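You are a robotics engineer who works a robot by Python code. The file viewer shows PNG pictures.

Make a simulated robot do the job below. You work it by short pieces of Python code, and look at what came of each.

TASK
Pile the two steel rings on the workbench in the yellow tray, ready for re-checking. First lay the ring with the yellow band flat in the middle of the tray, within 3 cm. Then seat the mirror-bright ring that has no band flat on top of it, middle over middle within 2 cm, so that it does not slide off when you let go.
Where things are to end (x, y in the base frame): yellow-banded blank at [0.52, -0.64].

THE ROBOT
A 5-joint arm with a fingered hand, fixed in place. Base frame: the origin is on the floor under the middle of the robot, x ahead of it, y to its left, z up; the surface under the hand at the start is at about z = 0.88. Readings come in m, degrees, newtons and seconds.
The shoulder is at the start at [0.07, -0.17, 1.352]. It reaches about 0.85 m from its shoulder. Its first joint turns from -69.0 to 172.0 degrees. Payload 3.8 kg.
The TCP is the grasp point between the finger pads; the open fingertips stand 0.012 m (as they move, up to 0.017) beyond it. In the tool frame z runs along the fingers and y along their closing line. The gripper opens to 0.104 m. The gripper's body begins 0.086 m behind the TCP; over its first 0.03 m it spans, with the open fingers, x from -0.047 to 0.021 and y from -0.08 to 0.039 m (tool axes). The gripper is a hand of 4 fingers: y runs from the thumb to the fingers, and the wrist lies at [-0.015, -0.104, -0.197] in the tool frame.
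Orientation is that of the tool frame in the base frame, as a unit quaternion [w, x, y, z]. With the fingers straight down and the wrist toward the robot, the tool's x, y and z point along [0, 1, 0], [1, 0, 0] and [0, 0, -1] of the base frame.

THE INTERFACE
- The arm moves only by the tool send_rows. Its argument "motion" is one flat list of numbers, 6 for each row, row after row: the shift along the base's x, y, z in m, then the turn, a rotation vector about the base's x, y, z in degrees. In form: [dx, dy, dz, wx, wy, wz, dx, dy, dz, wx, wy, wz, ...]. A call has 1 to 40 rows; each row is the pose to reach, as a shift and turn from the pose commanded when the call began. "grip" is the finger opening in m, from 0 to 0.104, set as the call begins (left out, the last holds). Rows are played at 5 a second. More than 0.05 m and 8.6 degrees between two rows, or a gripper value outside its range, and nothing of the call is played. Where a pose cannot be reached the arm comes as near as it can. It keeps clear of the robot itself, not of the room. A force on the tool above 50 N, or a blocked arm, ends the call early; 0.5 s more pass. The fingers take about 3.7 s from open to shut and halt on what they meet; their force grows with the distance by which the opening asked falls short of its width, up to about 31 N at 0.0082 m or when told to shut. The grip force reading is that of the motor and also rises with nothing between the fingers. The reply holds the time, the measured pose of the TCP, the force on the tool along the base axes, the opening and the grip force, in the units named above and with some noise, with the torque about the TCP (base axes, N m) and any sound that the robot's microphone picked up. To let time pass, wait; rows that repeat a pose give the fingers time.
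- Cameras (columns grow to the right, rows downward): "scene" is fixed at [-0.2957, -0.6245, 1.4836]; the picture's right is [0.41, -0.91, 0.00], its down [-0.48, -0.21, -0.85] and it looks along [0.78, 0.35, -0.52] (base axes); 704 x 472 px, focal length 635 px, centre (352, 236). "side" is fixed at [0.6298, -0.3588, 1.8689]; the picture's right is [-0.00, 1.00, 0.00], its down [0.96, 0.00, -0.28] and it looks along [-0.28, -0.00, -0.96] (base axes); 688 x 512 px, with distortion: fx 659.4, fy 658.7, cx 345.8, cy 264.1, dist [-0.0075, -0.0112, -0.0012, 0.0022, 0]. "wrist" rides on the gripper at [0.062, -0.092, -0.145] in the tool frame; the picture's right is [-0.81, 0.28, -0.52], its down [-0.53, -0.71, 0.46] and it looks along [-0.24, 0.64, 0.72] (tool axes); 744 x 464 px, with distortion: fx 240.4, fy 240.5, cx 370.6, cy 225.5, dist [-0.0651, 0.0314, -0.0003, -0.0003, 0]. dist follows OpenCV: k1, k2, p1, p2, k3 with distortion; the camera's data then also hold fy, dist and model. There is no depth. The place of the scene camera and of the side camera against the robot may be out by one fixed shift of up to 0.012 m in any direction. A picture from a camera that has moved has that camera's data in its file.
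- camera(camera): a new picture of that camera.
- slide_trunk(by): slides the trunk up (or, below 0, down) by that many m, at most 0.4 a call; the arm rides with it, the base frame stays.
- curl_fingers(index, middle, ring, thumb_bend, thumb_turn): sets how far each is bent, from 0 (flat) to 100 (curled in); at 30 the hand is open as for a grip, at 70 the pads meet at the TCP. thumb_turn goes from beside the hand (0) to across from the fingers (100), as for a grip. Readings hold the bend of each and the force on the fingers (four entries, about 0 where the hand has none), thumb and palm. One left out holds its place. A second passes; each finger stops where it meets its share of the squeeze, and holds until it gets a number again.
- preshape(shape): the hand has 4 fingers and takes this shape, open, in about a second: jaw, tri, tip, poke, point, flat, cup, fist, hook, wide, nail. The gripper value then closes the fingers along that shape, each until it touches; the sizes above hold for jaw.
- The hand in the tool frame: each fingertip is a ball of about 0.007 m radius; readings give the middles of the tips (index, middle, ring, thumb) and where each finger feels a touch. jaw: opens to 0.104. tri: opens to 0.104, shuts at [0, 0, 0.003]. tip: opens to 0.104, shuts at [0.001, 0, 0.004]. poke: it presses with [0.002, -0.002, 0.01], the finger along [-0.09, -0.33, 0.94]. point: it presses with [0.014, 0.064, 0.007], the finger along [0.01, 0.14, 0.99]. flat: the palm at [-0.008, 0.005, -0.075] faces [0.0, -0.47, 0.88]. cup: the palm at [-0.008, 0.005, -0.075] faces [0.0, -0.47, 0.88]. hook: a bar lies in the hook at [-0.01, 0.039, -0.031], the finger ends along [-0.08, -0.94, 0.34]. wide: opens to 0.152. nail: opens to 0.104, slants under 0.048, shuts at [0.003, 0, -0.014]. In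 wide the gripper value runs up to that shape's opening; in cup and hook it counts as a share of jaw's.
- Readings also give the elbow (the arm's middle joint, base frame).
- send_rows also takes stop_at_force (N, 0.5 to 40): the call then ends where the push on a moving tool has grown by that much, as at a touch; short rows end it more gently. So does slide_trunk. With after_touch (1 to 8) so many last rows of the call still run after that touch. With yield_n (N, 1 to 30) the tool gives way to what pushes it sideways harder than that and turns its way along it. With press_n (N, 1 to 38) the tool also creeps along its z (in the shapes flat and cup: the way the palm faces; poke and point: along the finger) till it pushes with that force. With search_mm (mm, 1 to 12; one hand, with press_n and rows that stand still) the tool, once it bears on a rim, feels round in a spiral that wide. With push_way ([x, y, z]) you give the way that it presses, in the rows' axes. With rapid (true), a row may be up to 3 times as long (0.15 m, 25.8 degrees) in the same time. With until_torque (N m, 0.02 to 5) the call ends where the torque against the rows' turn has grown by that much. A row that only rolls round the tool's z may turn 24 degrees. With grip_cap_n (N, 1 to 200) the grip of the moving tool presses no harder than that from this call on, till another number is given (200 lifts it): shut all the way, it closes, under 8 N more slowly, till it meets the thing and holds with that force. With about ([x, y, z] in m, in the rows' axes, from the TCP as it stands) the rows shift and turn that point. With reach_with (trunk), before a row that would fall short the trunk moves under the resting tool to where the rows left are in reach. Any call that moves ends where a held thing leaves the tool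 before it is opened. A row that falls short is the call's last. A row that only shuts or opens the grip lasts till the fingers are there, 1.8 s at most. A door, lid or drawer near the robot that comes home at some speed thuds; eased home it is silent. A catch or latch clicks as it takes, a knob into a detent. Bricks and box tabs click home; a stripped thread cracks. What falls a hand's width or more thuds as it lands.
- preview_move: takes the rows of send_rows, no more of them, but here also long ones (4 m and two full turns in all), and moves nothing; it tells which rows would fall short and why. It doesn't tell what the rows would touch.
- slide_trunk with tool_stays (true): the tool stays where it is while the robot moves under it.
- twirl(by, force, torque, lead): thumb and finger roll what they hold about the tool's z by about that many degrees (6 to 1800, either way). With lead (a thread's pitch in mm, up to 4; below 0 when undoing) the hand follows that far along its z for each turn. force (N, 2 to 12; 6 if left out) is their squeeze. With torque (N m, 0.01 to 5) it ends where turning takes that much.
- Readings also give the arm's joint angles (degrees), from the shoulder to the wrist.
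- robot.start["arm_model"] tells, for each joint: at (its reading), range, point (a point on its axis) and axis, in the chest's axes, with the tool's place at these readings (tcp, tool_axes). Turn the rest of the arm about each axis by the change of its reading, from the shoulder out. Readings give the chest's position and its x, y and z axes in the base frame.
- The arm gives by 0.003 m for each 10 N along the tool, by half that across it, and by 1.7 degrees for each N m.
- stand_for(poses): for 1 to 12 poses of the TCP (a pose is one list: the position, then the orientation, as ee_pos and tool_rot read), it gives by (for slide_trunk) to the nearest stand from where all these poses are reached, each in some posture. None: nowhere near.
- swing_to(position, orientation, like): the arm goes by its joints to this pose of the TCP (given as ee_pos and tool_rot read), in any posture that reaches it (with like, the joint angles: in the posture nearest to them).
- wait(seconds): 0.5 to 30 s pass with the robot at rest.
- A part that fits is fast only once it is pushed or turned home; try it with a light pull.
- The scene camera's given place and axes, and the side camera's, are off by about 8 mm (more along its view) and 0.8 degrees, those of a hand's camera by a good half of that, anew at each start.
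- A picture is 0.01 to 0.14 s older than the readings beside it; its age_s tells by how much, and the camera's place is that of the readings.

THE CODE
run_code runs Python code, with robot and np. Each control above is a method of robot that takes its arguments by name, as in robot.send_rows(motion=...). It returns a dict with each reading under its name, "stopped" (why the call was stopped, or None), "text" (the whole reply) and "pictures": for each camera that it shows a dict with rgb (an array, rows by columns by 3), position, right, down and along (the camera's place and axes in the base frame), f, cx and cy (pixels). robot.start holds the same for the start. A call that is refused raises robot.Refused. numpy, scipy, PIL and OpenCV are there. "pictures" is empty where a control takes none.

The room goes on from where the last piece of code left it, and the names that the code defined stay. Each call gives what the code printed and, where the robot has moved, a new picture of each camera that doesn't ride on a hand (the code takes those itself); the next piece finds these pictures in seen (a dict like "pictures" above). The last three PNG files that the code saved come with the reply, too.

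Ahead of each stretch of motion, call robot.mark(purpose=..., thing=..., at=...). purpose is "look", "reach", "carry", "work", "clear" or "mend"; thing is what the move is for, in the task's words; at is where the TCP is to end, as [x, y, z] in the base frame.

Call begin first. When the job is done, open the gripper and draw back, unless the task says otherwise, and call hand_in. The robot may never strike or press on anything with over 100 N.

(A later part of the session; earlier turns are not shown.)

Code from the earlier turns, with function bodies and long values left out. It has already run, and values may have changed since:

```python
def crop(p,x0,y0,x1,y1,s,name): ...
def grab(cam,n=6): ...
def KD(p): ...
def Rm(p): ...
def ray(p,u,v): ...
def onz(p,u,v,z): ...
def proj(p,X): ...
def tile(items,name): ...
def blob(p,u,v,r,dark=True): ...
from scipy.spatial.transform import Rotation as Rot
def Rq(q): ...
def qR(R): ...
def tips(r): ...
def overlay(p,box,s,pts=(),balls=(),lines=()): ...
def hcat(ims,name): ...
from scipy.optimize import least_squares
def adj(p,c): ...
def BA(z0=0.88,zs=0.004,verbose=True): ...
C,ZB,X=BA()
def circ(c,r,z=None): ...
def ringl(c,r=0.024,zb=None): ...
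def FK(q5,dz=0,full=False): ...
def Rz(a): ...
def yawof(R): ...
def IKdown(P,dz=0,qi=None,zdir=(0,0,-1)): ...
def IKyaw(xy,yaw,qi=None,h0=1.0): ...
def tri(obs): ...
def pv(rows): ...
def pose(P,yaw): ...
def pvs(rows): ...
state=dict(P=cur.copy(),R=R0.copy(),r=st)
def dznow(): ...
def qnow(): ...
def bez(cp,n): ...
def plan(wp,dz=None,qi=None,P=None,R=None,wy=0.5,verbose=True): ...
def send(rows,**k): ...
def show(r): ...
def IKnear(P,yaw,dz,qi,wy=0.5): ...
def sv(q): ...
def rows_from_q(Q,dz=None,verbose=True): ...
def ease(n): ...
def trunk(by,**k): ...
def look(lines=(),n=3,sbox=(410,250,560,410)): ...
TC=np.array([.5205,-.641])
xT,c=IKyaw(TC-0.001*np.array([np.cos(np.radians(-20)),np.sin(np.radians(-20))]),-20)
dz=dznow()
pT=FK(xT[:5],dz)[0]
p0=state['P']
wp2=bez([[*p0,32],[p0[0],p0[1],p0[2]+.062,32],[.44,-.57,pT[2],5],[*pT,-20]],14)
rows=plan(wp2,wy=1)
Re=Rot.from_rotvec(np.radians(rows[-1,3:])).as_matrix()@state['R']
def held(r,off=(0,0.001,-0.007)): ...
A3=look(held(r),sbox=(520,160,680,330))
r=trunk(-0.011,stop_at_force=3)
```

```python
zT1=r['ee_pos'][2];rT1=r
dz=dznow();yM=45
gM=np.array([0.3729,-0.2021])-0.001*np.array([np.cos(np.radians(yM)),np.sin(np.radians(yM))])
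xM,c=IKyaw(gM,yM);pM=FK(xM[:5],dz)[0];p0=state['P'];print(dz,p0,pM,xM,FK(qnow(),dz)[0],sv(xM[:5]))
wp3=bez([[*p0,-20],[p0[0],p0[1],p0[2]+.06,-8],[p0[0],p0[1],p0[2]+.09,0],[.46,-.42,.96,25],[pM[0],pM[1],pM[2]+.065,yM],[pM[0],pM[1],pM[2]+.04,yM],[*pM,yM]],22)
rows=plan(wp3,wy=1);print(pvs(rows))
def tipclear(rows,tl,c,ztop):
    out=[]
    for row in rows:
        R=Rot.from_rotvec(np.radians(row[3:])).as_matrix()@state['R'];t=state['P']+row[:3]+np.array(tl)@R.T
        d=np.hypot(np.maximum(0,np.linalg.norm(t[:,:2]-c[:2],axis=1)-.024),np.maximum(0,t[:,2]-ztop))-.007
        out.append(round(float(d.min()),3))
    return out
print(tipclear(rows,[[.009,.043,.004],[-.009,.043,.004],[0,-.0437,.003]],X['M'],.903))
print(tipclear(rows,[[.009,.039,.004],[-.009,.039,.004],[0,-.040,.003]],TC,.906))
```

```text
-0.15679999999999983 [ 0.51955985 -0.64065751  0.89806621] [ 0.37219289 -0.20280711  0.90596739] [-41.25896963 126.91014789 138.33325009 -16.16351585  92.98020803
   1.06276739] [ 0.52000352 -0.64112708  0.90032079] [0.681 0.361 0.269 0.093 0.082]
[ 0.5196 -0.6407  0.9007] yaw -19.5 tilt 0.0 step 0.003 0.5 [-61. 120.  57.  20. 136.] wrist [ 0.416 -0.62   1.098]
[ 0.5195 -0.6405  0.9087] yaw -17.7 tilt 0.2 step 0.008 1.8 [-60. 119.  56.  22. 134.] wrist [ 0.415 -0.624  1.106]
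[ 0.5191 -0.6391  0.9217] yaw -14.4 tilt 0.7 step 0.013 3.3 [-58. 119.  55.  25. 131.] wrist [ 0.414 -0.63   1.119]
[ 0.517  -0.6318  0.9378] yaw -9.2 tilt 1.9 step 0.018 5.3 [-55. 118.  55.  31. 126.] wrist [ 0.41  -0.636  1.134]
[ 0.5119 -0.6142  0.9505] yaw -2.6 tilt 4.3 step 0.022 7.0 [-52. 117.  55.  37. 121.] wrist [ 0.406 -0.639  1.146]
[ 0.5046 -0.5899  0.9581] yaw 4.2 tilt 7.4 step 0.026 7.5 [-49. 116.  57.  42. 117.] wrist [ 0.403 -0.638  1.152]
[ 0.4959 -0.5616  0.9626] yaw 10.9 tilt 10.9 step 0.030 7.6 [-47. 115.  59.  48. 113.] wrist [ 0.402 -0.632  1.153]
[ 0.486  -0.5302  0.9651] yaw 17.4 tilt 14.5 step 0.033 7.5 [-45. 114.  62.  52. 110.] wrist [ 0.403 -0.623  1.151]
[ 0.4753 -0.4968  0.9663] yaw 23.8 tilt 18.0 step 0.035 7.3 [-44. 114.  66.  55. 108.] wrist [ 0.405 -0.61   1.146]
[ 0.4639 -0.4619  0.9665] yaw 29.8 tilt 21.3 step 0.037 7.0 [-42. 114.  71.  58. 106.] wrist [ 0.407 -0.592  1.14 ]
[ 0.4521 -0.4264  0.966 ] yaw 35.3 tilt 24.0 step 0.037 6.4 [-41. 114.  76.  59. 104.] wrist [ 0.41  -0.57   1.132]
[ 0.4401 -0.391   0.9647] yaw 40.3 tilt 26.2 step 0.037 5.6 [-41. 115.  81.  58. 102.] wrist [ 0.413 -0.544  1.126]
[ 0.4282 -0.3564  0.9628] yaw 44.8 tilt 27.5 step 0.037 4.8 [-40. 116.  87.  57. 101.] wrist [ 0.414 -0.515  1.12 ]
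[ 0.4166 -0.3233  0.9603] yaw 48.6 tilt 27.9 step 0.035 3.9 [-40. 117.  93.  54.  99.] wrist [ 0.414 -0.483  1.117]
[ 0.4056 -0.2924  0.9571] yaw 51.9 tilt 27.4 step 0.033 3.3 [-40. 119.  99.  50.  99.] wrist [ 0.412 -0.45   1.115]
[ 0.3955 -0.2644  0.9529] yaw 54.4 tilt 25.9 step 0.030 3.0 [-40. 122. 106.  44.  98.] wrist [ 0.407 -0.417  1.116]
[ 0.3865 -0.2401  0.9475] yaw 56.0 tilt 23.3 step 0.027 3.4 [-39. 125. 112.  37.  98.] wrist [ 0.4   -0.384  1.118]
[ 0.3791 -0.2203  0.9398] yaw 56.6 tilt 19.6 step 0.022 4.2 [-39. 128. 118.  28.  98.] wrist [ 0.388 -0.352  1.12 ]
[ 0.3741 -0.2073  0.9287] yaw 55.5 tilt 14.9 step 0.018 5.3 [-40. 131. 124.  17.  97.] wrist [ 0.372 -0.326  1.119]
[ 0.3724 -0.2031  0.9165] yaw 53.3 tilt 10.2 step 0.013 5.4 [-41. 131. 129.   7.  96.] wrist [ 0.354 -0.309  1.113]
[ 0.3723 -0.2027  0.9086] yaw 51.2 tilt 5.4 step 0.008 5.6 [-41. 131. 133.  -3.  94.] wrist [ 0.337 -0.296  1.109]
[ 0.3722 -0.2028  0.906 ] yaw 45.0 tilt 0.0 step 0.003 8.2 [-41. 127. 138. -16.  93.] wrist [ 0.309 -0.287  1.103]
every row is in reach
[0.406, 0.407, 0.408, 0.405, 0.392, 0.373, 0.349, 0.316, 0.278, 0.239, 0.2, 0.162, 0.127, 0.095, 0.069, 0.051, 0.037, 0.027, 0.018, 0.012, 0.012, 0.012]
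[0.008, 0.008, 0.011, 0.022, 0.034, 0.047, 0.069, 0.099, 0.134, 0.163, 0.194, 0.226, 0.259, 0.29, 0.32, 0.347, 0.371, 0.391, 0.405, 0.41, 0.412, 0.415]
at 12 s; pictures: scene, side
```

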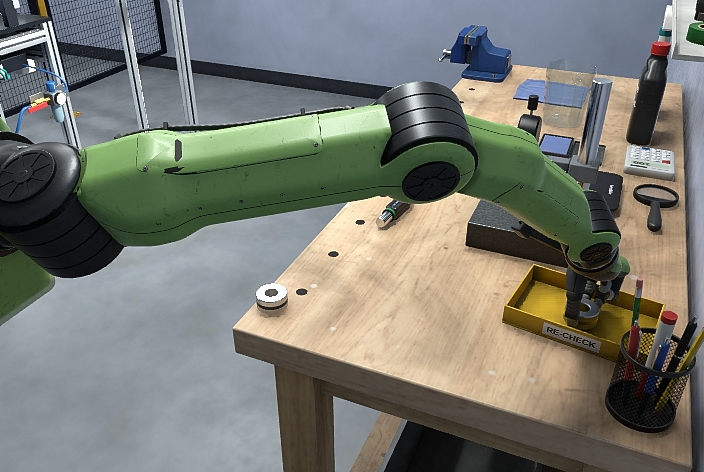

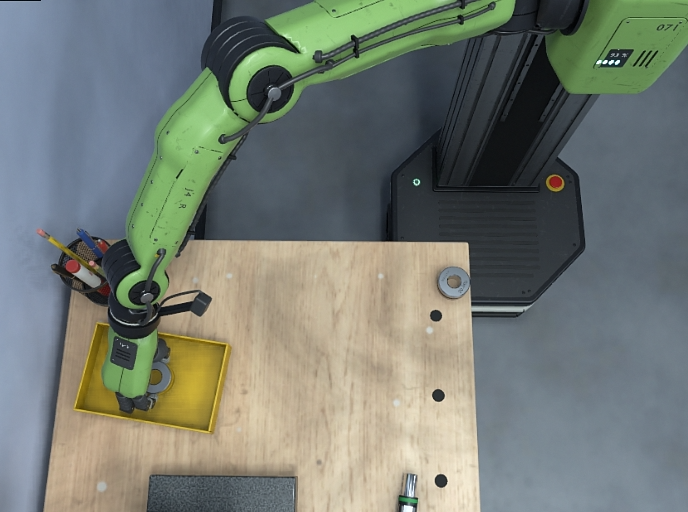

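```python
def qbez(cps,n):
    from math import comb
    cps=np.array(cps,float);m=len(cps)-1;t=ease(n)
    return sum(comb(m,i)*(t**i*(1-t)**(m-i))[:,None]*cps[i] for i in range(m+1))
print('A');_=rows_from_q(qbez([qnow(),xM[:5]],16),dz=dz+0.05)
xM2,c=IKyaw(gM,82);xT2,c=IKyaw(TC,-6);print(xM2,xT2)
print('B');_=rows_from_q(qbez([xT2[:5],xM2[:5]],16),dz=dz)
```

```text
A
[ 0.5205 -0.6369  0.9487] yaw -19.3 tilt 0.0 step 0.051 0.7 [-61. 120.  58.  19. 136.] wrist [ 0.417 -0.617  1.146]
[ 0.5217 -0.6243  0.944 ] yaw -17.6 tilt 0.4 step 0.013 1.8 [-61. 120.  60.  18. 135.] wrist [ 0.419 -0.608  1.142]
[ 0.523  -0.6035  0.9371] yaw -14.8 tilt 0.9 step 0.022 2.9 [-60. 120.  64.  16. 133.] wrist [ 0.421 -0.593  1.136]
[ 0.5236 -0.5749  0.9291] yaw -10.9 tilt 1.5 step 0.030 3.9 [-59. 121.  69.  14. 130.] wrist [ 0.423 -0.572  1.129]
[ 0.5224 -0.5392  0.9214] yaw -6.2 tilt 2.2 step 0.036 4.8 [-57. 121.  75.  11. 127.] wrist [ 0.424 -0.546  1.122]
[ 0.5181 -0.498   0.9152] yaw -0.7 tilt 2.7 step 0.042 5.5 [-55. 122.  82.   8. 123.] wrist [ 0.422 -0.515  1.117]
[ 0.5099 -0.4532  0.9117] yaw 5.4 tilt 3.0 step 0.046 6.1 [-53. 123.  90.   5. 119.] wrist [ 0.417 -0.481  1.113]
[ 0.4974 -0.4071  0.9114] yaw 11.7 tilt 3.1 step 0.048 6.4 [-51. 123.  98.   2. 115.] wrist [ 0.408 -0.446  1.113]
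[ 0.4808 -0.3622  0.9144] yaw 18.2 tilt 2.9 step 0.048 6.4 [-49. 124. 106.  -2. 111.] wrist [ 0.396 -0.411  1.116]
[ 0.4611 -0.3208  0.9201] yaw 24.4 tilt 2.6 step 0.046 6.2 [-48. 125. 113.  -5. 106.] wrist [ 0.381 -0.379  1.121]
[ 0.4398 -0.2845  0.9276] yaw 30.1 tilt 2.0 step 0.043 5.8 [-46. 125. 120.  -8. 103.] wrist [ 0.364 -0.351  1.127]
[ 0.4187 -0.2547  0.936 ] yaw 35.2 tilt 1.5 step 0.037 5.1 [-44. 126. 126. -11.  99.] wrist [ 0.347 -0.327  1.135]
[ 0.3998 -0.2316  0.9438] yaw 39.4 tilt 0.9 step 0.031 4.2 [-43. 126. 131. -13.  97.] wrist [ 0.332 -0.31   1.142]
[ 0.385  -0.2155  0.9503] yaw 42.4 tilt 0.4 step 0.023 3.1 [-42. 127. 135. -15.  95.] wrist [ 0.319 -0.297  1.148]
[ 0.3755 -0.2059  0.9545] yaw 44.4 tilt 0.1 step 0.014 1.9 [-41. 127. 138. -16.  93.] wrist [ 0.312 -0.29   1.152]
[ 0.3722 -0.2028  0.956 ] yaw 45.0 tilt 0.0 step 0.005 0.7 [-41. 127. 138. -16.  93.] wrist [ 0.309 -0.287  1.153]
[-36.93201266 134.60454985 126.3851122   20.47451811  70.98616982
   1.09871638] [-55.13452129 118.70524214  50.59823358  35.29937047 123.57459761
   1.11502524]
B
[ 0.5216 -0.6364  0.957 ] yaw -5.2 tilt 0.1 step 0.059 14.8 [-55. 119.  51.  35. 123.] wrist [ 0.417 -0.642  1.154]
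[ 0.5245 -0.6229  0.9533] yaw -2.7 tilt 0.5 step 0.014 2.5 [-54. 119.  53.  35. 122.] wrist [ 0.421 -0.633  1.152]
[ 0.5283 -0.6006  0.948 ] yaw 1.3 tilt 1.1 step 0.023 4.0 [-54. 120.  57.  34. 119.] wrist [ 0.428 -0.618  1.147]
[ 0.5317 -0.5702  0.9417] yaw 6.7 tilt 1.8 step 0.031 5.5 [-52. 121.  62.  33. 116.] wrist [ 0.436 -0.598  1.142]
[ 0.5331 -0.533   0.9354] yaw 13.3 tilt 2.4 step 0.038 6.7 [-51. 122.  67.  32. 112.] wrist [ 0.443 -0.572  1.137]
[ 0.5308 -0.4905  0.9301] yaw 21.0 tilt 2.9 step 0.043 7.6 [-50. 124.  74.  31. 107.] wrist [ 0.449 -0.541  1.132]
[ 0.5236 -0.445   0.9263] yaw 29.3 tilt 3.2 step 0.046 8.3 [-48. 125.  81.  29. 102.] wrist [ 0.451 -0.507  1.128]
[ 0.511  -0.3988  0.9244] yaw 38.0 tilt 3.2 step 0.048 8.7 [-46. 127.  88.  28.  97.] wrist [ 0.449 -0.471  1.127]
[ 0.4933 -0.3545  0.9244] yaw 46.7 tilt 3.0 step 0.048 8.7 [-44. 128.  96.  26.  92.] wrist [ 0.442 -0.436  1.126]
[ 0.4717 -0.3142  0.9261] yaw 55.0 tilt 2.6 step 0.046 8.3 [-43. 130. 103.  25.  87.] wrist [ 0.432 -0.404  1.127]
[ 0.448  -0.2795  0.929 ] yaw 62.6 tilt 2.0 step 0.042 7.7 [-41. 131. 110.  24.  83.] wrist [ 0.419 -0.375  1.129]
[ 0.4245 -0.2512  0.9325] yaw 69.3 tilt 1.4 step 0.037 6.7 [-40. 132. 115.  23.  79.] wrist [ 0.405 -0.351  1.132]
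[ 0.4033 -0.2296  0.9361] yaw 74.7 tilt 0.9 step 0.030 5.5 [-38. 133. 120.  22.  75.] wrist [ 0.392 -0.332  1.135]
[ 0.3866 -0.2145  0.9392] yaw 78.7 tilt 0.4 step 0.023 4.0 [-38. 134. 124.  21.  73.] wrist [ 0.382 -0.319  1.137]
[ 0.3759 -0.2057  0.9412] yaw 81.2 tilt 0.1 step 0.014 2.5 [-37. 134. 126.  21.  71.] wrist [ 0.375 -0.311  1.139]
[ 0.3722 -0.2028  0.9419] yaw 82.0 tilt 0.0 step 0.005 0.8 [-37. 135. 126.  20.  71.] wrist [ 0.372 -0.308  1.139]
at 12 s; pictures: none, as the robot has not moved
```

```python
def swing(qa,qb,dz,n,zmin,wt=0.15):
    def mk(v):return [qa,(2*qa+qb)/3+v[:5],(qa+2*qb)/3+v[5:],qb]
    def f(v):
        from math import comb
        t=np.linspace(0,1,13);cps=np.array(mk(v));Q=sum(comb(3,i)*(t**i*(1-t)**(3-i))[:,None]*cps[i] for i in range(4))
        PR=[FK(q,dz) for q in Q];e=list(v*0.05)
        for (p,R),(p2,R2) in zip(PR[:-1],PR[1:]):
            e+=list((p2-p)*200)+list(np.degrees(Rot.from_matrix(R2@R.T).as_rotvec()))
            e+=[np.degrees(R2[0,2])*wt,np.degrees(R2[1,2])*wt,2000*min(0,p2[2]-zmin)]
        return np.array(e)
    v=least_squares(f,np.zeros(10)).x
    return qbez(mk(v),n)
Q=swing(xT[:5],xM[:5],dz+0.05,17,0.948,0.3)
_=rows_from_q(Q,dz=dz+0.05)
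print(pvs(rows_from_q(Q,dz=dz,verbose=False)))
```

```text
[ 0.52   -0.6372  0.949 ] yaw -19.3 tilt 0.1 step 0.051 0.7 [-61. 120.  58.  19. 136.] wrist [ 0.416 -0.617  1.146]
[ 0.5214 -0.6268  0.9487] yaw -17.4 tilt 0.4 step 0.011 2.0 [-60. 120.  60.  19. 134.] wrist [ 0.417 -0.611  1.146]
[ 0.5236 -0.6093  0.9484] yaw -14.2 tilt 0.8 step 0.018 3.2 [-58. 119.  63.  18. 132.] wrist [ 0.418 -0.601  1.145]
[ 0.5263 -0.5847  0.9481] yaw -10.0 tilt 1.3 step 0.025 4.3 [-56. 119.  67.  17. 128.] wrist [ 0.419 -0.585  1.144]
[ 0.5285 -0.5534  0.9479] yaw -4.9 tilt 1.8 step 0.031 5.1 [-53. 119.  73.  16. 124.] wrist [ 0.42  -0.565  1.143]
[ 0.529  -0.5163  0.948 ] yaw 0.8 tilt 2.3 step 0.037 5.7 [-51. 119.  79.  14. 120.] wrist [ 0.421 -0.54   1.142]
[ 0.5263 -0.4749  0.9481] yaw 6.8 tilt 2.7 step 0.042 6.0 [-48. 119.  85.  11. 116.] wrist [ 0.42  -0.51   1.142]
[ 0.5193 -0.431   0.9481] yaw 12.9 tilt 2.9 step 0.044 6.1 [-46. 120.  93.   9. 112.] wrist [ 0.416 -0.477  1.141]
[ 0.5071 -0.387   0.948 ] yaw 18.8 tilt 2.8 step 0.046 5.9 [-45. 121. 100.   5. 108.] wrist [ 0.408 -0.443  1.141]
[ 0.4899 -0.345   0.9479] yaw 24.3 tilt 2.6 step 0.045 5.6 [-43. 122. 107.   2. 105.] wrist [ 0.397 -0.41   1.141]
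[ 0.4689 -0.307   0.948 ] yaw 29.4 tilt 2.2 step 0.043 5.1 [-43. 123. 115.  -2. 102.] wrist [ 0.382 -0.378  1.142]
[ 0.4457 -0.2743  0.9488] yaw 34.0 tilt 1.7 step 0.040 4.5 [-42. 124. 121.  -6.  99.] wrist [ 0.365 -0.35   1.143]
[ 0.4228 -0.2478  0.9501] yaw 37.8 tilt 1.2 step 0.035 3.9 [-42. 125. 127.  -9.  97.] wrist [ 0.348 -0.327  1.145]
[ 0.4022 -0.2276  0.952 ] yaw 40.9 tilt 0.7 step 0.029 3.1 [-41. 126. 132. -12.  95.] wrist [ 0.332 -0.31   1.148]
[ 0.386  -0.2136  0.954 ] yaw 43.1 tilt 0.3 step 0.021 2.3 [-41. 126. 135. -14.  94.] wrist [ 0.32  -0.297  1.151]
[ 0.3757 -0.2055  0.9554] yaw 44.5 tilt 0.1 step 0.013 1.4 [-41. 127. 138. -16.  93.] wrist [ 0.312 -0.29   1.153]
[ 0.3722 -0.2028  0.956 ] yaw 45.0 tilt 0.0 step 0.004 0.5 [-41. 127. 138. -16.  93.] wrist [ 0.309 -0.287  1.153]
every row is in reach
at 12 s; pictures: scene, side
```

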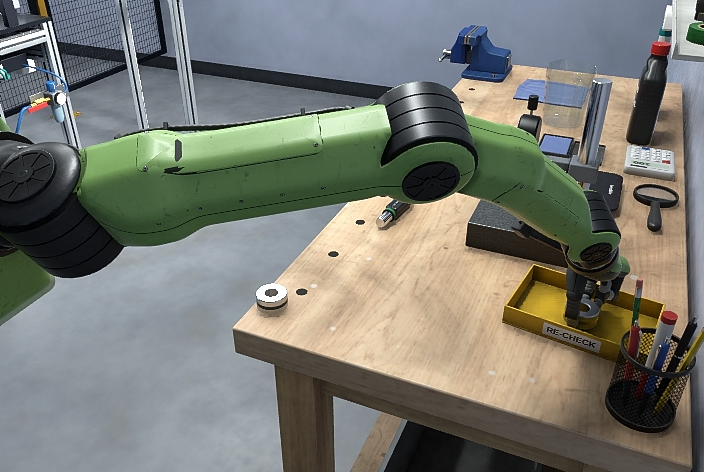

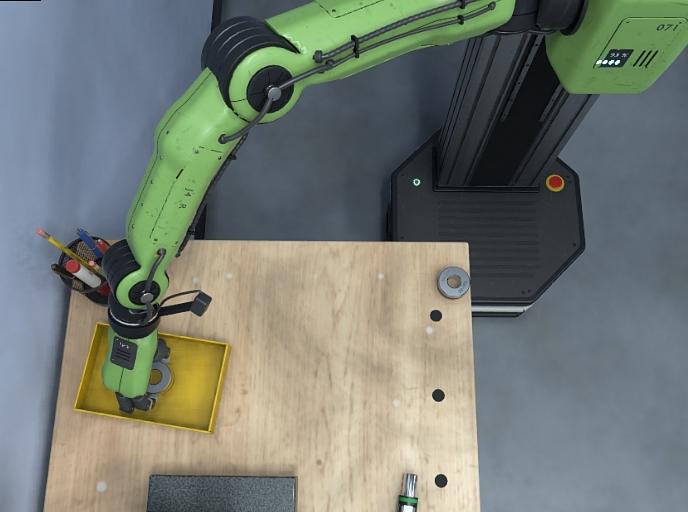

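```python
state['P']=np.array(rT1['ee_pos']);state['R']=Rq(rT1['tool_rot'])
def trunk(by,**k):
    r=robot.slide_trunk(by=float(by),**k)
    if r['stopped'] is None: state['P']=state['P']+[0,0,by]
    else: state['P']=np.array(r['ee_pos']);state['R']=Rq(r['tool_rot'])
    show(r);return r
Q=swing(qnow(),xM[:5],dz+0.048,17,0.946,0.3)
robot.mark(purpose='clear',thing='ring with the yellow band',at=[0.5203,-0.6418,0.9475])
r=send(np.zeros((1,6)),grip=0.062)
assert max(r['finger forces'])<1
r=trunk(0.048)
assert r['stopped'] is None
Wup=adj(robot.camera(camera='wrist')['pictures']['wrist'],C['wrist']);rup=r
rows=rows_from_q(Q,verbose=False)
assert 'every row' in pvs(rows)
robot.mark(purpose='reach',thing='mirror-bright ring',at=[float(gM[0]),float(gM[1]),0.8955])
r=send(rows,grip=0.072)
P5={c:grab(c,4) for c in ['scene','side','wrist']};r5=r
A5={c:adj(P5[c],C[c]) for c in P5};B=[(t,0.007) for t in tips(r)[[0,1,3]]]
Yp=[.521,-.642,.906]
hcat([overlay(A5['wrist'],(280,200,450,380),5,balls=B,lines=ringl(X['M'])),overlay(A5['scene'],(220,200,330,330),7,balls=B,lines=ringl(X['M']))],'a.png')
hcat([overlay(A5['scene'],(555,285,615,345),12,lines=ringl(Yp,zb=.884)),overlay(A5['side'],(125,348,185,408),12,lines=ringl(Yp,zb=.884))],'b.png')
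hcat([overlay(Wup,(280,200,450,380),5,balls=[(t,0.007) for t in tips(rup)[[0,1,3]]],lines=ringl(Yp,zb=.884))],'c.png')
```

```text
time: 13.6
ee_pos: [0.52, -0.6416, 0.8993]
tool_rot: [0.0, 0.819, 0.574, 0.0]
wrist_force: [0.3, 0.2, 1.0]
mean force: [-0.05, -0.03, -0.38]
wrist_torque: [-0.03, 0.02, 0.01]
grip_width: 0.0621
grip_force: 0.1
shape: tri
bend: [47.0, 46.0, 96.0, 46.0, 100.0]
finger forces: [0.0, 0.1, 0.0, 0.0, 0.0, 0.1]
fingertips: [[0.0078, 0.0372, 0.004], [-0.0089, 0.0378, 0.0041], [-0.0249, -0.0081, -0.058], [0.0003, -0.0392, 0.0021]]
joint angles: [-61.6, 119.8, 0.0, 57.0, 0.0, 19.3, 136.7]
elbow: [0.2329, -0.4651, 1.2467]
joints allow a turn about the tool's z of: [0.0, 0.0]
trunk travel left (down, up): [-0.647, 0.293]
chest position: [0.0001, 0.0001, 1.1949]
chest axes: [[1.0, 0.0, 0.0], [0.0, 1.0, 0.0003], [0.0, -0.0003, 1.0]]
stopped None yaw -20.0 tilt 0.00

time: 14.8
ee_pos: [0.5186, -0.6417, 0.9462]
tool_rot: [0.0, 0.819, 0.574, 0.0]
wrist_force: [0.9, 0.7, 0.2]
wrist_torque: [0.01, 0.01, 0.02]
grip_width: 0.0623
grip_force: 0.2
shape: tri
bend: [47.0, 46.0, 95.0, 46.0, 100.0]
finger forces: [0.1, 0.1, 0.0, 0.0, 0.1, 0.0]
fingertips: [[0.0078, 0.0372, 0.004], [-0.0089, 0.0378, 0.0041], [-0.0251, -0.0073, -0.0562], [0.0003, -0.0392, 0.0021]]
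joint angles: [-61.5, 119.8, 0.0, 57.0, 0.0, 19.3, 136.6]
elbow: [0.2356, -0.4629, 1.294]
trunk travel left (down, up): [-0.695, 0.245]
chest position: [-0.0002, -0.0012, 1.2428]
chest axes: [[1.0, 0.0, -0.0002], [0.0, 1.0, 0.0006], [0.0002, -0.0006, 1.0]]
stopped None yaw -20.0 tilt 0.00

time: 18.5
ee_pos: [0.3715, -0.2022, 0.954]
tool_rot: [0.0, 0.381, 0.925, -0.002]
wrist_force: [0.1, 0.0, -1.0]
wrist_torque: [0.01, 0.03, 0.02]
grip_width: 0.0732
grip_force: 0.0
shape: tri
bend: [42.0, 43.0, 95.0, 41.0, 99.0]
finger forces: [0.0, 0.0, 0.0, 0.1, 0.1, 0.0]
fingertips: [[0.0074, 0.0425, 0.0044], [-0.0087, 0.0435, 0.0033], [-0.0251, -0.0073, -0.0562], [0.0002, -0.0439, 0.0034]]
joint angles: [-41.1, 127.5, 0.0, 138.6, 0.0, -16.3, 93.4]
elbow: [0.2284, -0.4405, 1.3757]
joints allow a turn about the tool's z of: [0.0, -10.0]
trunk travel left (down, up): [-0.695, 0.245]
chest position: [0.0004, -0.0005, 1.2419]
chest axes: [[1.0, 0.0, -0.0002], [0.0, 1.0, -0.0002], [0.0002, 0.0002, 1.0]]
stopped None yaw 45.2 tilt 0.23
at 19 s; pictures: scene, side, a.png, b.png, c.png
```

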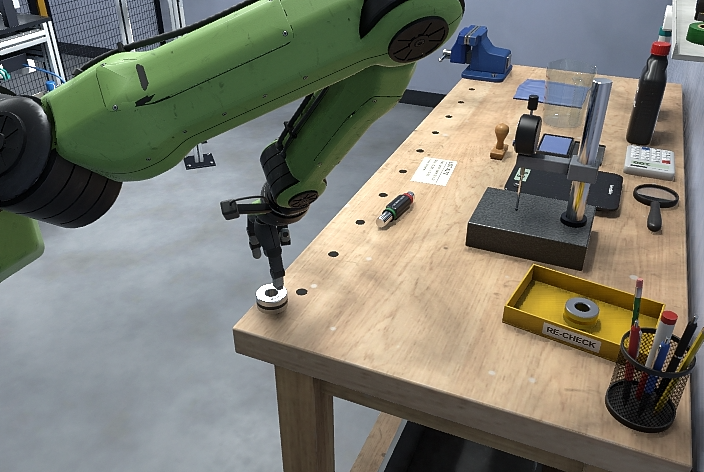

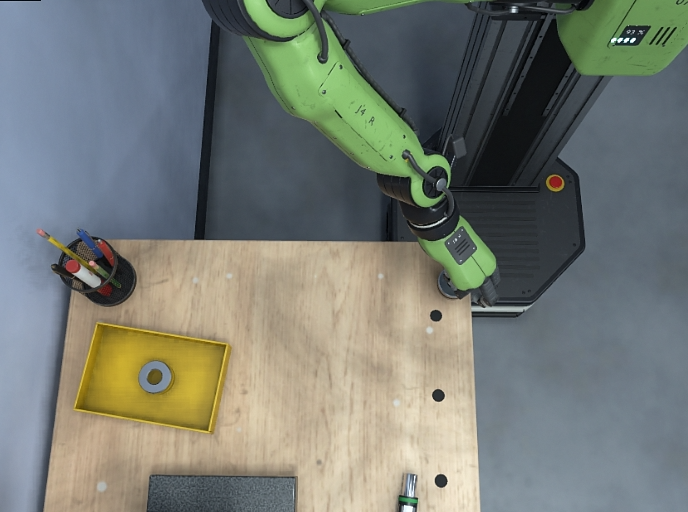

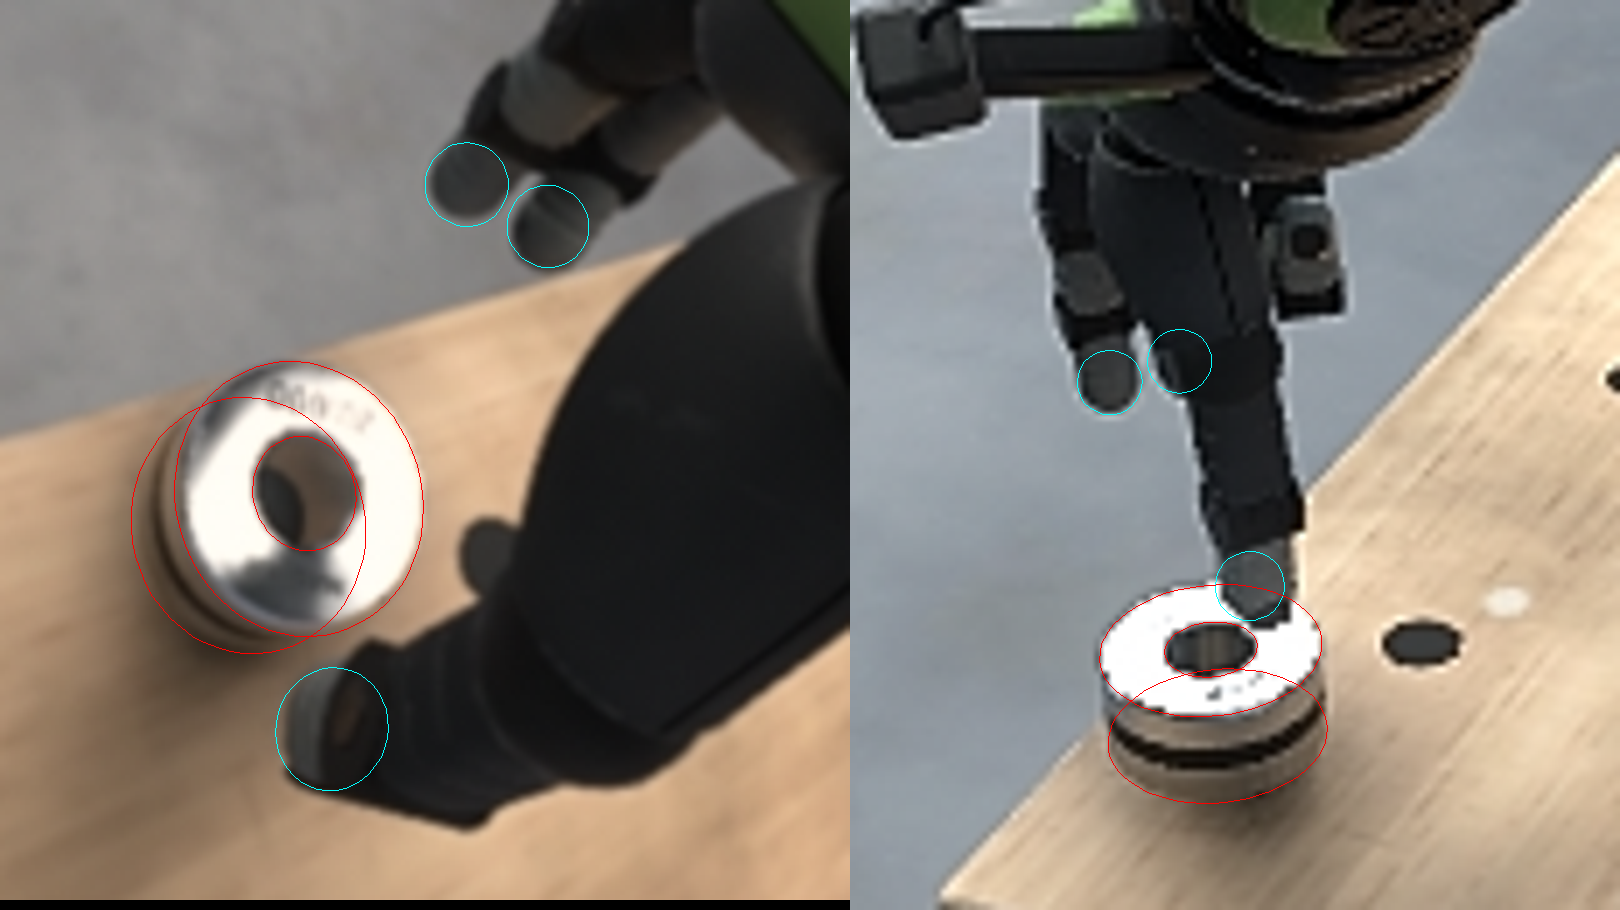

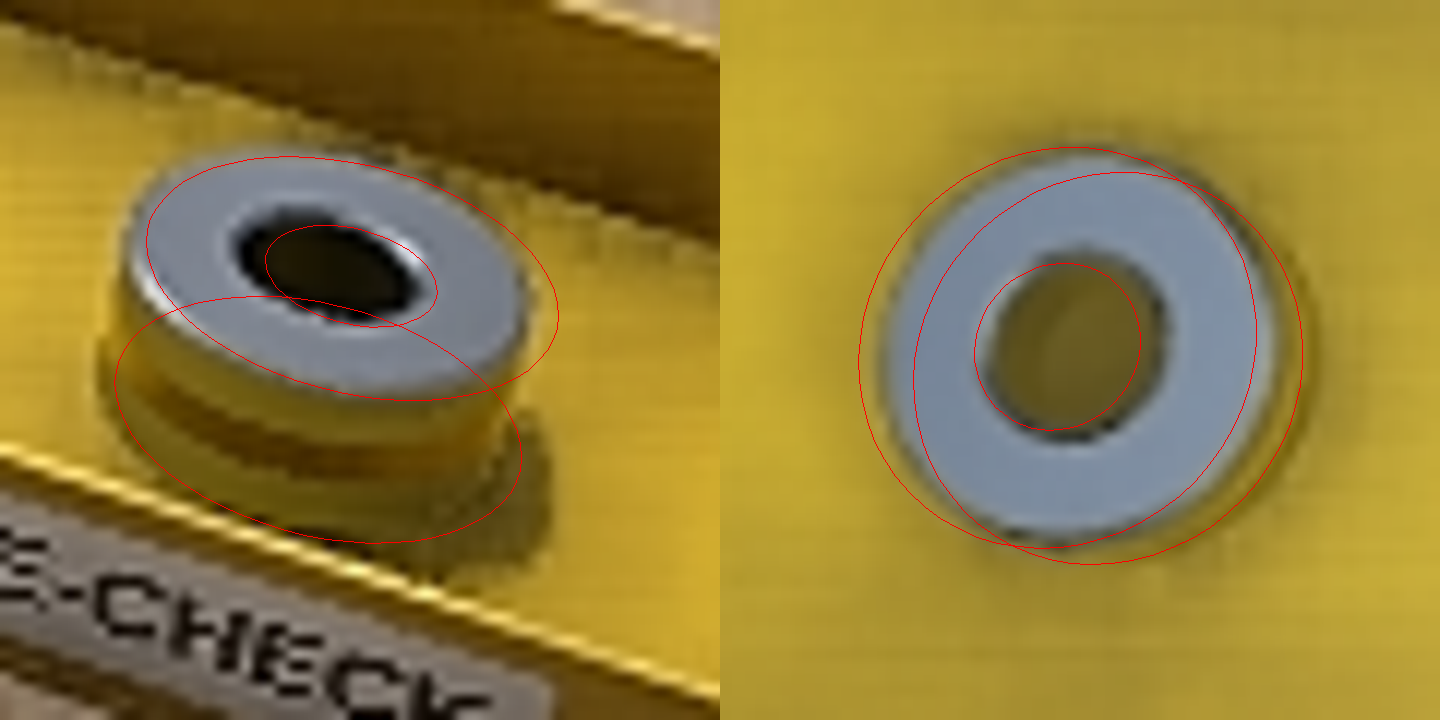

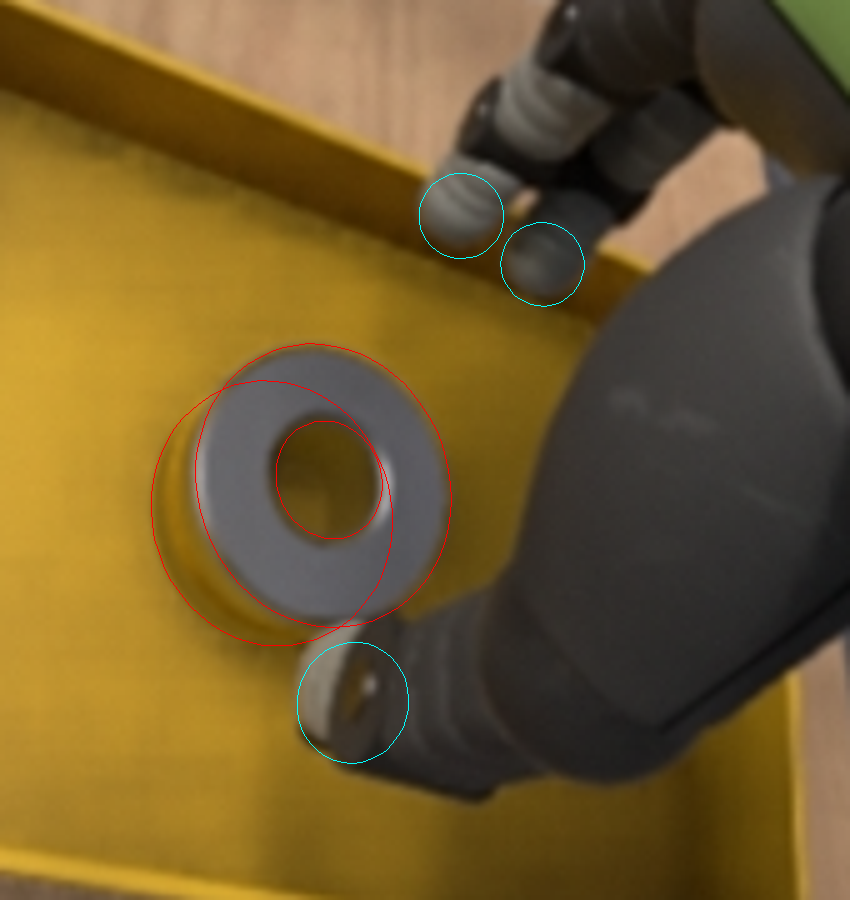

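```python
r=trunk(0.896-r['ee_pos'][2])
assert r['stopped'] is None and abs(r['wrist_force'][2])<4
r=send(np.zeros((1,6)),grip=0.034,grip_cap_n=22);rM=r
A6=look(held(r),sbox=(200,200,350,350))
dz=dznow()
xT3,c=IKyaw([0.5197,-0.6407],-19);print(xT3,dz)
Q=swing(xM[:5],xT3[:5],dz+0.057,18,0.951,0.3)
_=rows_from_q(Q,dz=dz+0.057)
```

```text
time: 19.6
ee_pos: [0.3721, -0.2029, 0.8959]
tool_rot: [-0.001, 0.382, 0.924, 0.0]
wrist_force: [0.5, -0.4, 0.3]
wrist_torque: [-0.04, 0.01, 0.01]
grip_width: 0.0732
grip_force: 0.1
shape: tri
bend: [42.0, 43.0, 95.0, 41.0, 99.0]
finger forces: [0.0, 0.1, 0.0, 0.0, 0.1, 0.0]
fingertips: [[0.0074, 0.0425, 0.0044], [-0.0087, 0.0435, 0.0033], [-0.0251, -0.0073, -0.0562], [0.0002, -0.0439, 0.0034]]
joint angles: [-41.1, 127.4, 0.0, 138.5, 0.0, -16.2, 93.4]
elbow: [0.2288, -0.4375, 1.3209]
trunk travel left (down, up): [-0.637, 0.303]
chest position: [0.0009, 0.0003, 1.1839]
chest axes: [[1.0, 0.0, -0.0002], [0.0, 1.0, 0.0003], [0.0002, -0.0003, 1.0]]
stopped None yaw 45.1 tilt 0.11

time: 21.1
ee_pos: [0.3719, -0.2032, 0.8961]
tool_rot: [-0.001, 0.382, 0.924, -0.001]
wrist_force: [0.4, 0.3, -0.8]
mean force: [0.04, 0.25, 0.09]
wrist_torque: [-0.01, 0.0, 0.01]
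grip_width: 0.0384
grip_force: 20.6
shape: tri
bend: [55.0, 56.0, 99.0, 55.0, 100.0]
finger forces: [10.9, 11.0, 0.0, 0.1, 21.0, 0.0]
fingertips: [[0.0096, 0.0268, 0.0045], [-0.0092, 0.0266, 0.0041], [-0.0247, -0.0065, -0.061], [0.0001, -0.0291, 0.0035]]
touch: [[0.0075, 0.0222, 0.0043], [-0.0078, 0.0215, 0.0037], -, [-0.0013, -0.0247, 0.0031]]
joint angles: [-41.2, 127.3, 0.0, 138.5, 0.0, -16.2, 93.3]
elbow: [0.2268, -0.4414, 1.3194]
joints allow a turn about the tool's z of: [0.0, -10.0]
trunk travel left (down, up): [-0.637, 0.303]
chest position: [0.0001, -0.0009, 1.185]
chest axes: [[1.0, 0.0, -0.0002], [0.0, 1.0, 0.0002], [0.0002, -0.0002, 1.0]]
stopped None yaw 45.1 tilt 0.16

[-61.06555232 119.64324183  56.78881917  20.19342002 135.67380954
   1.05974234] -0.16669999999999985
[ 0.3754 -0.205   0.9529] yaw 44.6 tilt 0.1 step 0.057 0.4 [-41. 127. 138. -16.  93.] wrist [ 0.311 -0.289  1.15 ]
[ 0.3846 -0.2117  0.9525] yaw 43.4 tilt 0.4 step 0.011 1.2 [-41. 126. 136. -14.  94.] wrist [ 0.318 -0.296  1.149]
[ 0.3994 -0.2233  0.9519] yaw 41.4 tilt 0.9 step 0.019 2.0 [-41. 126. 133. -12.  95.] wrist [ 0.329 -0.306  1.147]
[ 0.4184 -0.2403  0.9513] yaw 38.8 tilt 1.5 step 0.026 2.7 [-41. 125. 129. -10.  97.] wrist [ 0.344 -0.322  1.146]
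[ 0.4403 -0.2634  0.951 ] yaw 35.4 tilt 2.1 step 0.032 3.4 [-41. 124. 123.  -6.  99.] wrist [ 0.36  -0.342  1.144]
[ 0.463  -0.2925  0.9508] yaw 31.4 tilt 2.6 step 0.037 4.0 [-42. 123. 117.  -3. 101.] wrist [ 0.377 -0.367  1.143]
[ 0.4846 -0.3273  0.9509] yaw 26.8 tilt 3.0 step 0.041 4.6 [-42. 122. 110.   1. 104.] wrist [ 0.393 -0.397  1.143]
[ 0.5031 -0.3666  0.9511] yaw 21.8 tilt 3.2 step 0.044 5.0 [-43. 122. 103.   5. 107.] wrist [ 0.406 -0.429  1.143]
[ 0.5173 -0.4088  0.9513] yaw 16.4 tilt 3.1 step 0.045 5.4 [-45. 121.  96.   8. 110.] wrist [ 0.416 -0.462  1.144]
[ 0.5267 -0.4517  0.9514] yaw 10.8 tilt 2.9 step 0.044 5.6 [-47. 120.  88.  12. 114.] wrist [ 0.423 -0.495  1.145]
[ 0.5314 -0.4931  0.9514] yaw 5.1 tilt 2.5 step 0.042 5.7 [-49. 120.  81.  14. 117.] wrist [ 0.425 -0.525  1.146]
[ 0.5324 -0.5311  0.9513] yaw -0.4 tilt 2.1 step 0.038 5.5 [-52. 120.  75.  16. 121.] wrist [ 0.426 -0.552  1.147]
[ 0.5309 -0.5643  0.9512] yaw -5.5 tilt 1.6 step 0.033 5.2 [-54. 120.  70.  18. 125.] wrist [ 0.424 -0.574  1.148]
[ 0.528  -0.5919  0.951 ] yaw -10.1 tilt 1.1 step 0.028 4.6 [-56. 120.  65.  19. 128.] wrist [ 0.422 -0.592  1.148]
[ 0.5248 -0.6133  0.9507] yaw -13.9 tilt 0.7 step 0.022 3.8 [-58. 120.  61.  20. 131.] wrist [ 0.42  -0.605  1.148]
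[ 0.5221 -0.6286  0.9504] yaw -16.7 tilt 0.3 step 0.015 2.8 [-60. 120.  59.  20. 134.] wrist [ 0.418 -0.614  1.148]
[ 0.5203 -0.6377  0.9501] yaw -18.4 tilt 0.1 step 0.009 1.8 [-61. 120.  57.  20. 135.] wrist [ 0.417 -0.619  1.147]
[ 0.5197 -0.6407  0.95  ] yaw -19.0 tilt 0.0 step 0.003 0.6 [-61. 120.  57.  20. 136.] wrist [ 0.416 -0.621  1.147]
at 21 s; pictures: scene, side, a.png
```

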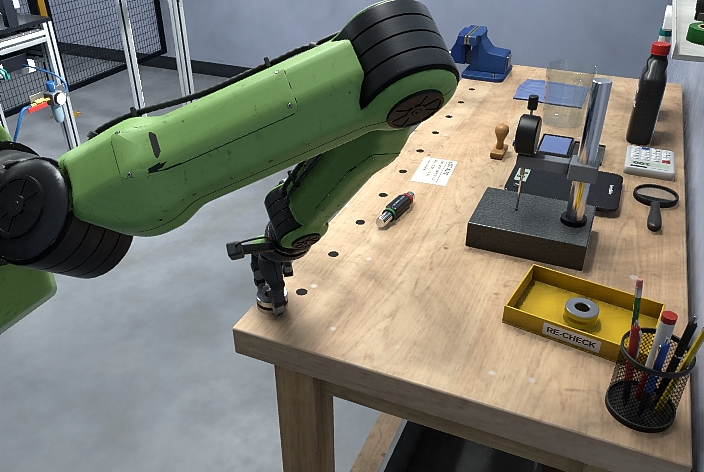

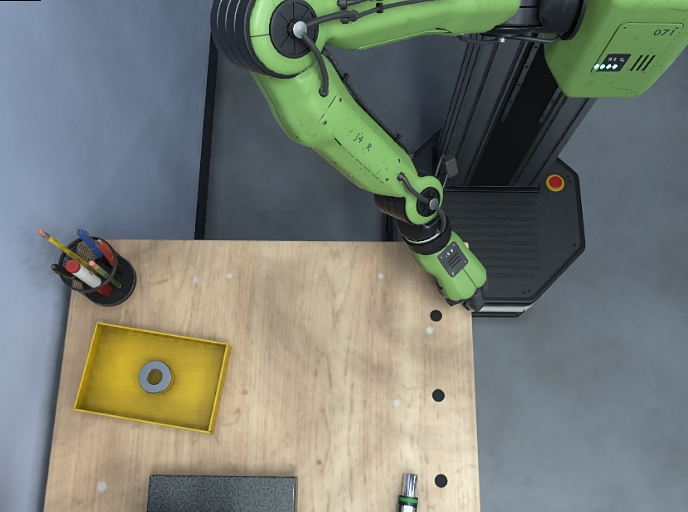

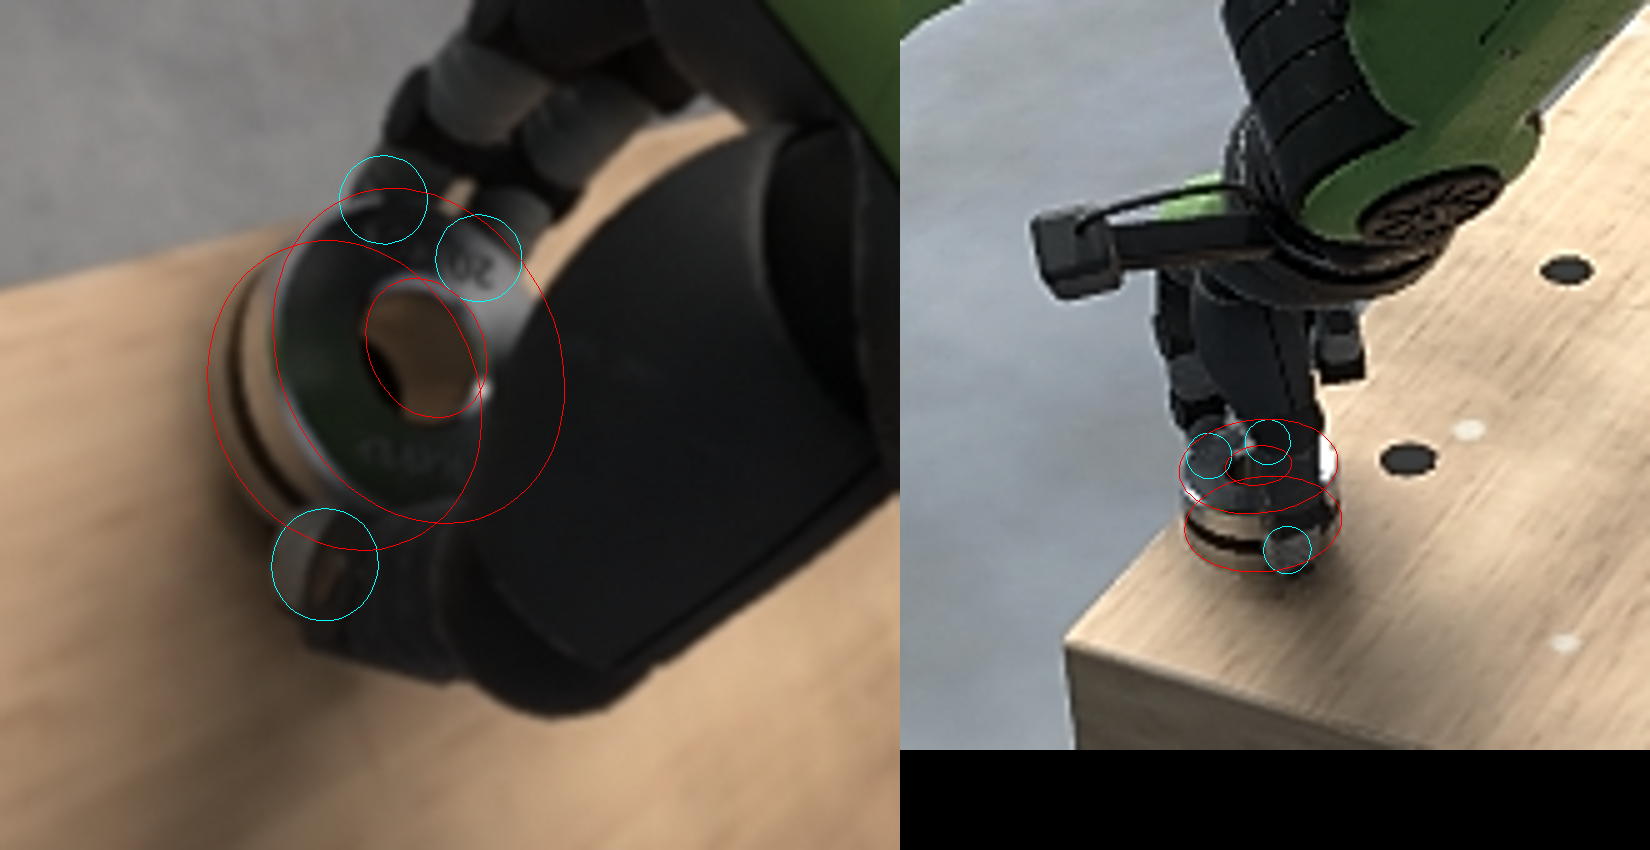

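```python
robot.mark(purpose='carry',thing='mirror-bright ring',at=[0.520,-0.641,0.921])
r=trunk(0.057)
A7=look(held(r),sbox=(200,180,350,330))
```

```text
time: 22.6
ee_pos: [0.3703, -0.2019, 0.9531]
tool_rot: [0.0, 0.382, 0.924, 0.0]
wrist_force: [-0.2, -0.5, -0.3]
wrist_torque: [-0.02, 0.0, 0.02]
grip_width: 0.0323
grip_force: 0.1
shape: tri
bend: [57.0, 57.0, 95.0, 57.0, 100.0]
finger forces: [0.0, 0.1, 0.1, 0.0, 0.0, 0.0]
fingertips: [[0.0077, 0.0248, 0.0043], [-0.0084, 0.0243, 0.004], [-0.025, -0.0069, -0.0543], [0.0006, -0.0256, 0.003]]
joint angles: [-41.4, 126.8, 0.0, 138.5, 0.0, -16.3, 92.8]
elbow: [0.2261, -0.4411, 1.3748]
trunk travel left (down, up): [-0.696, 0.244]
chest position: [0.0001, -0.0002, 1.244]
chest axes: [[1.0, 0.0, 0.0004], [0.0, 1.0, 0.0002], [-0.0004, -0.0002, 1.0]]
stopped: the held thing left the tool; the commanded pose is now the measured one
stopped the held thing left the tool; the commanded pose is now the measured one yaw 45.1 tilt 0.00
at 23 s; pictures: scene, side, a.png
```

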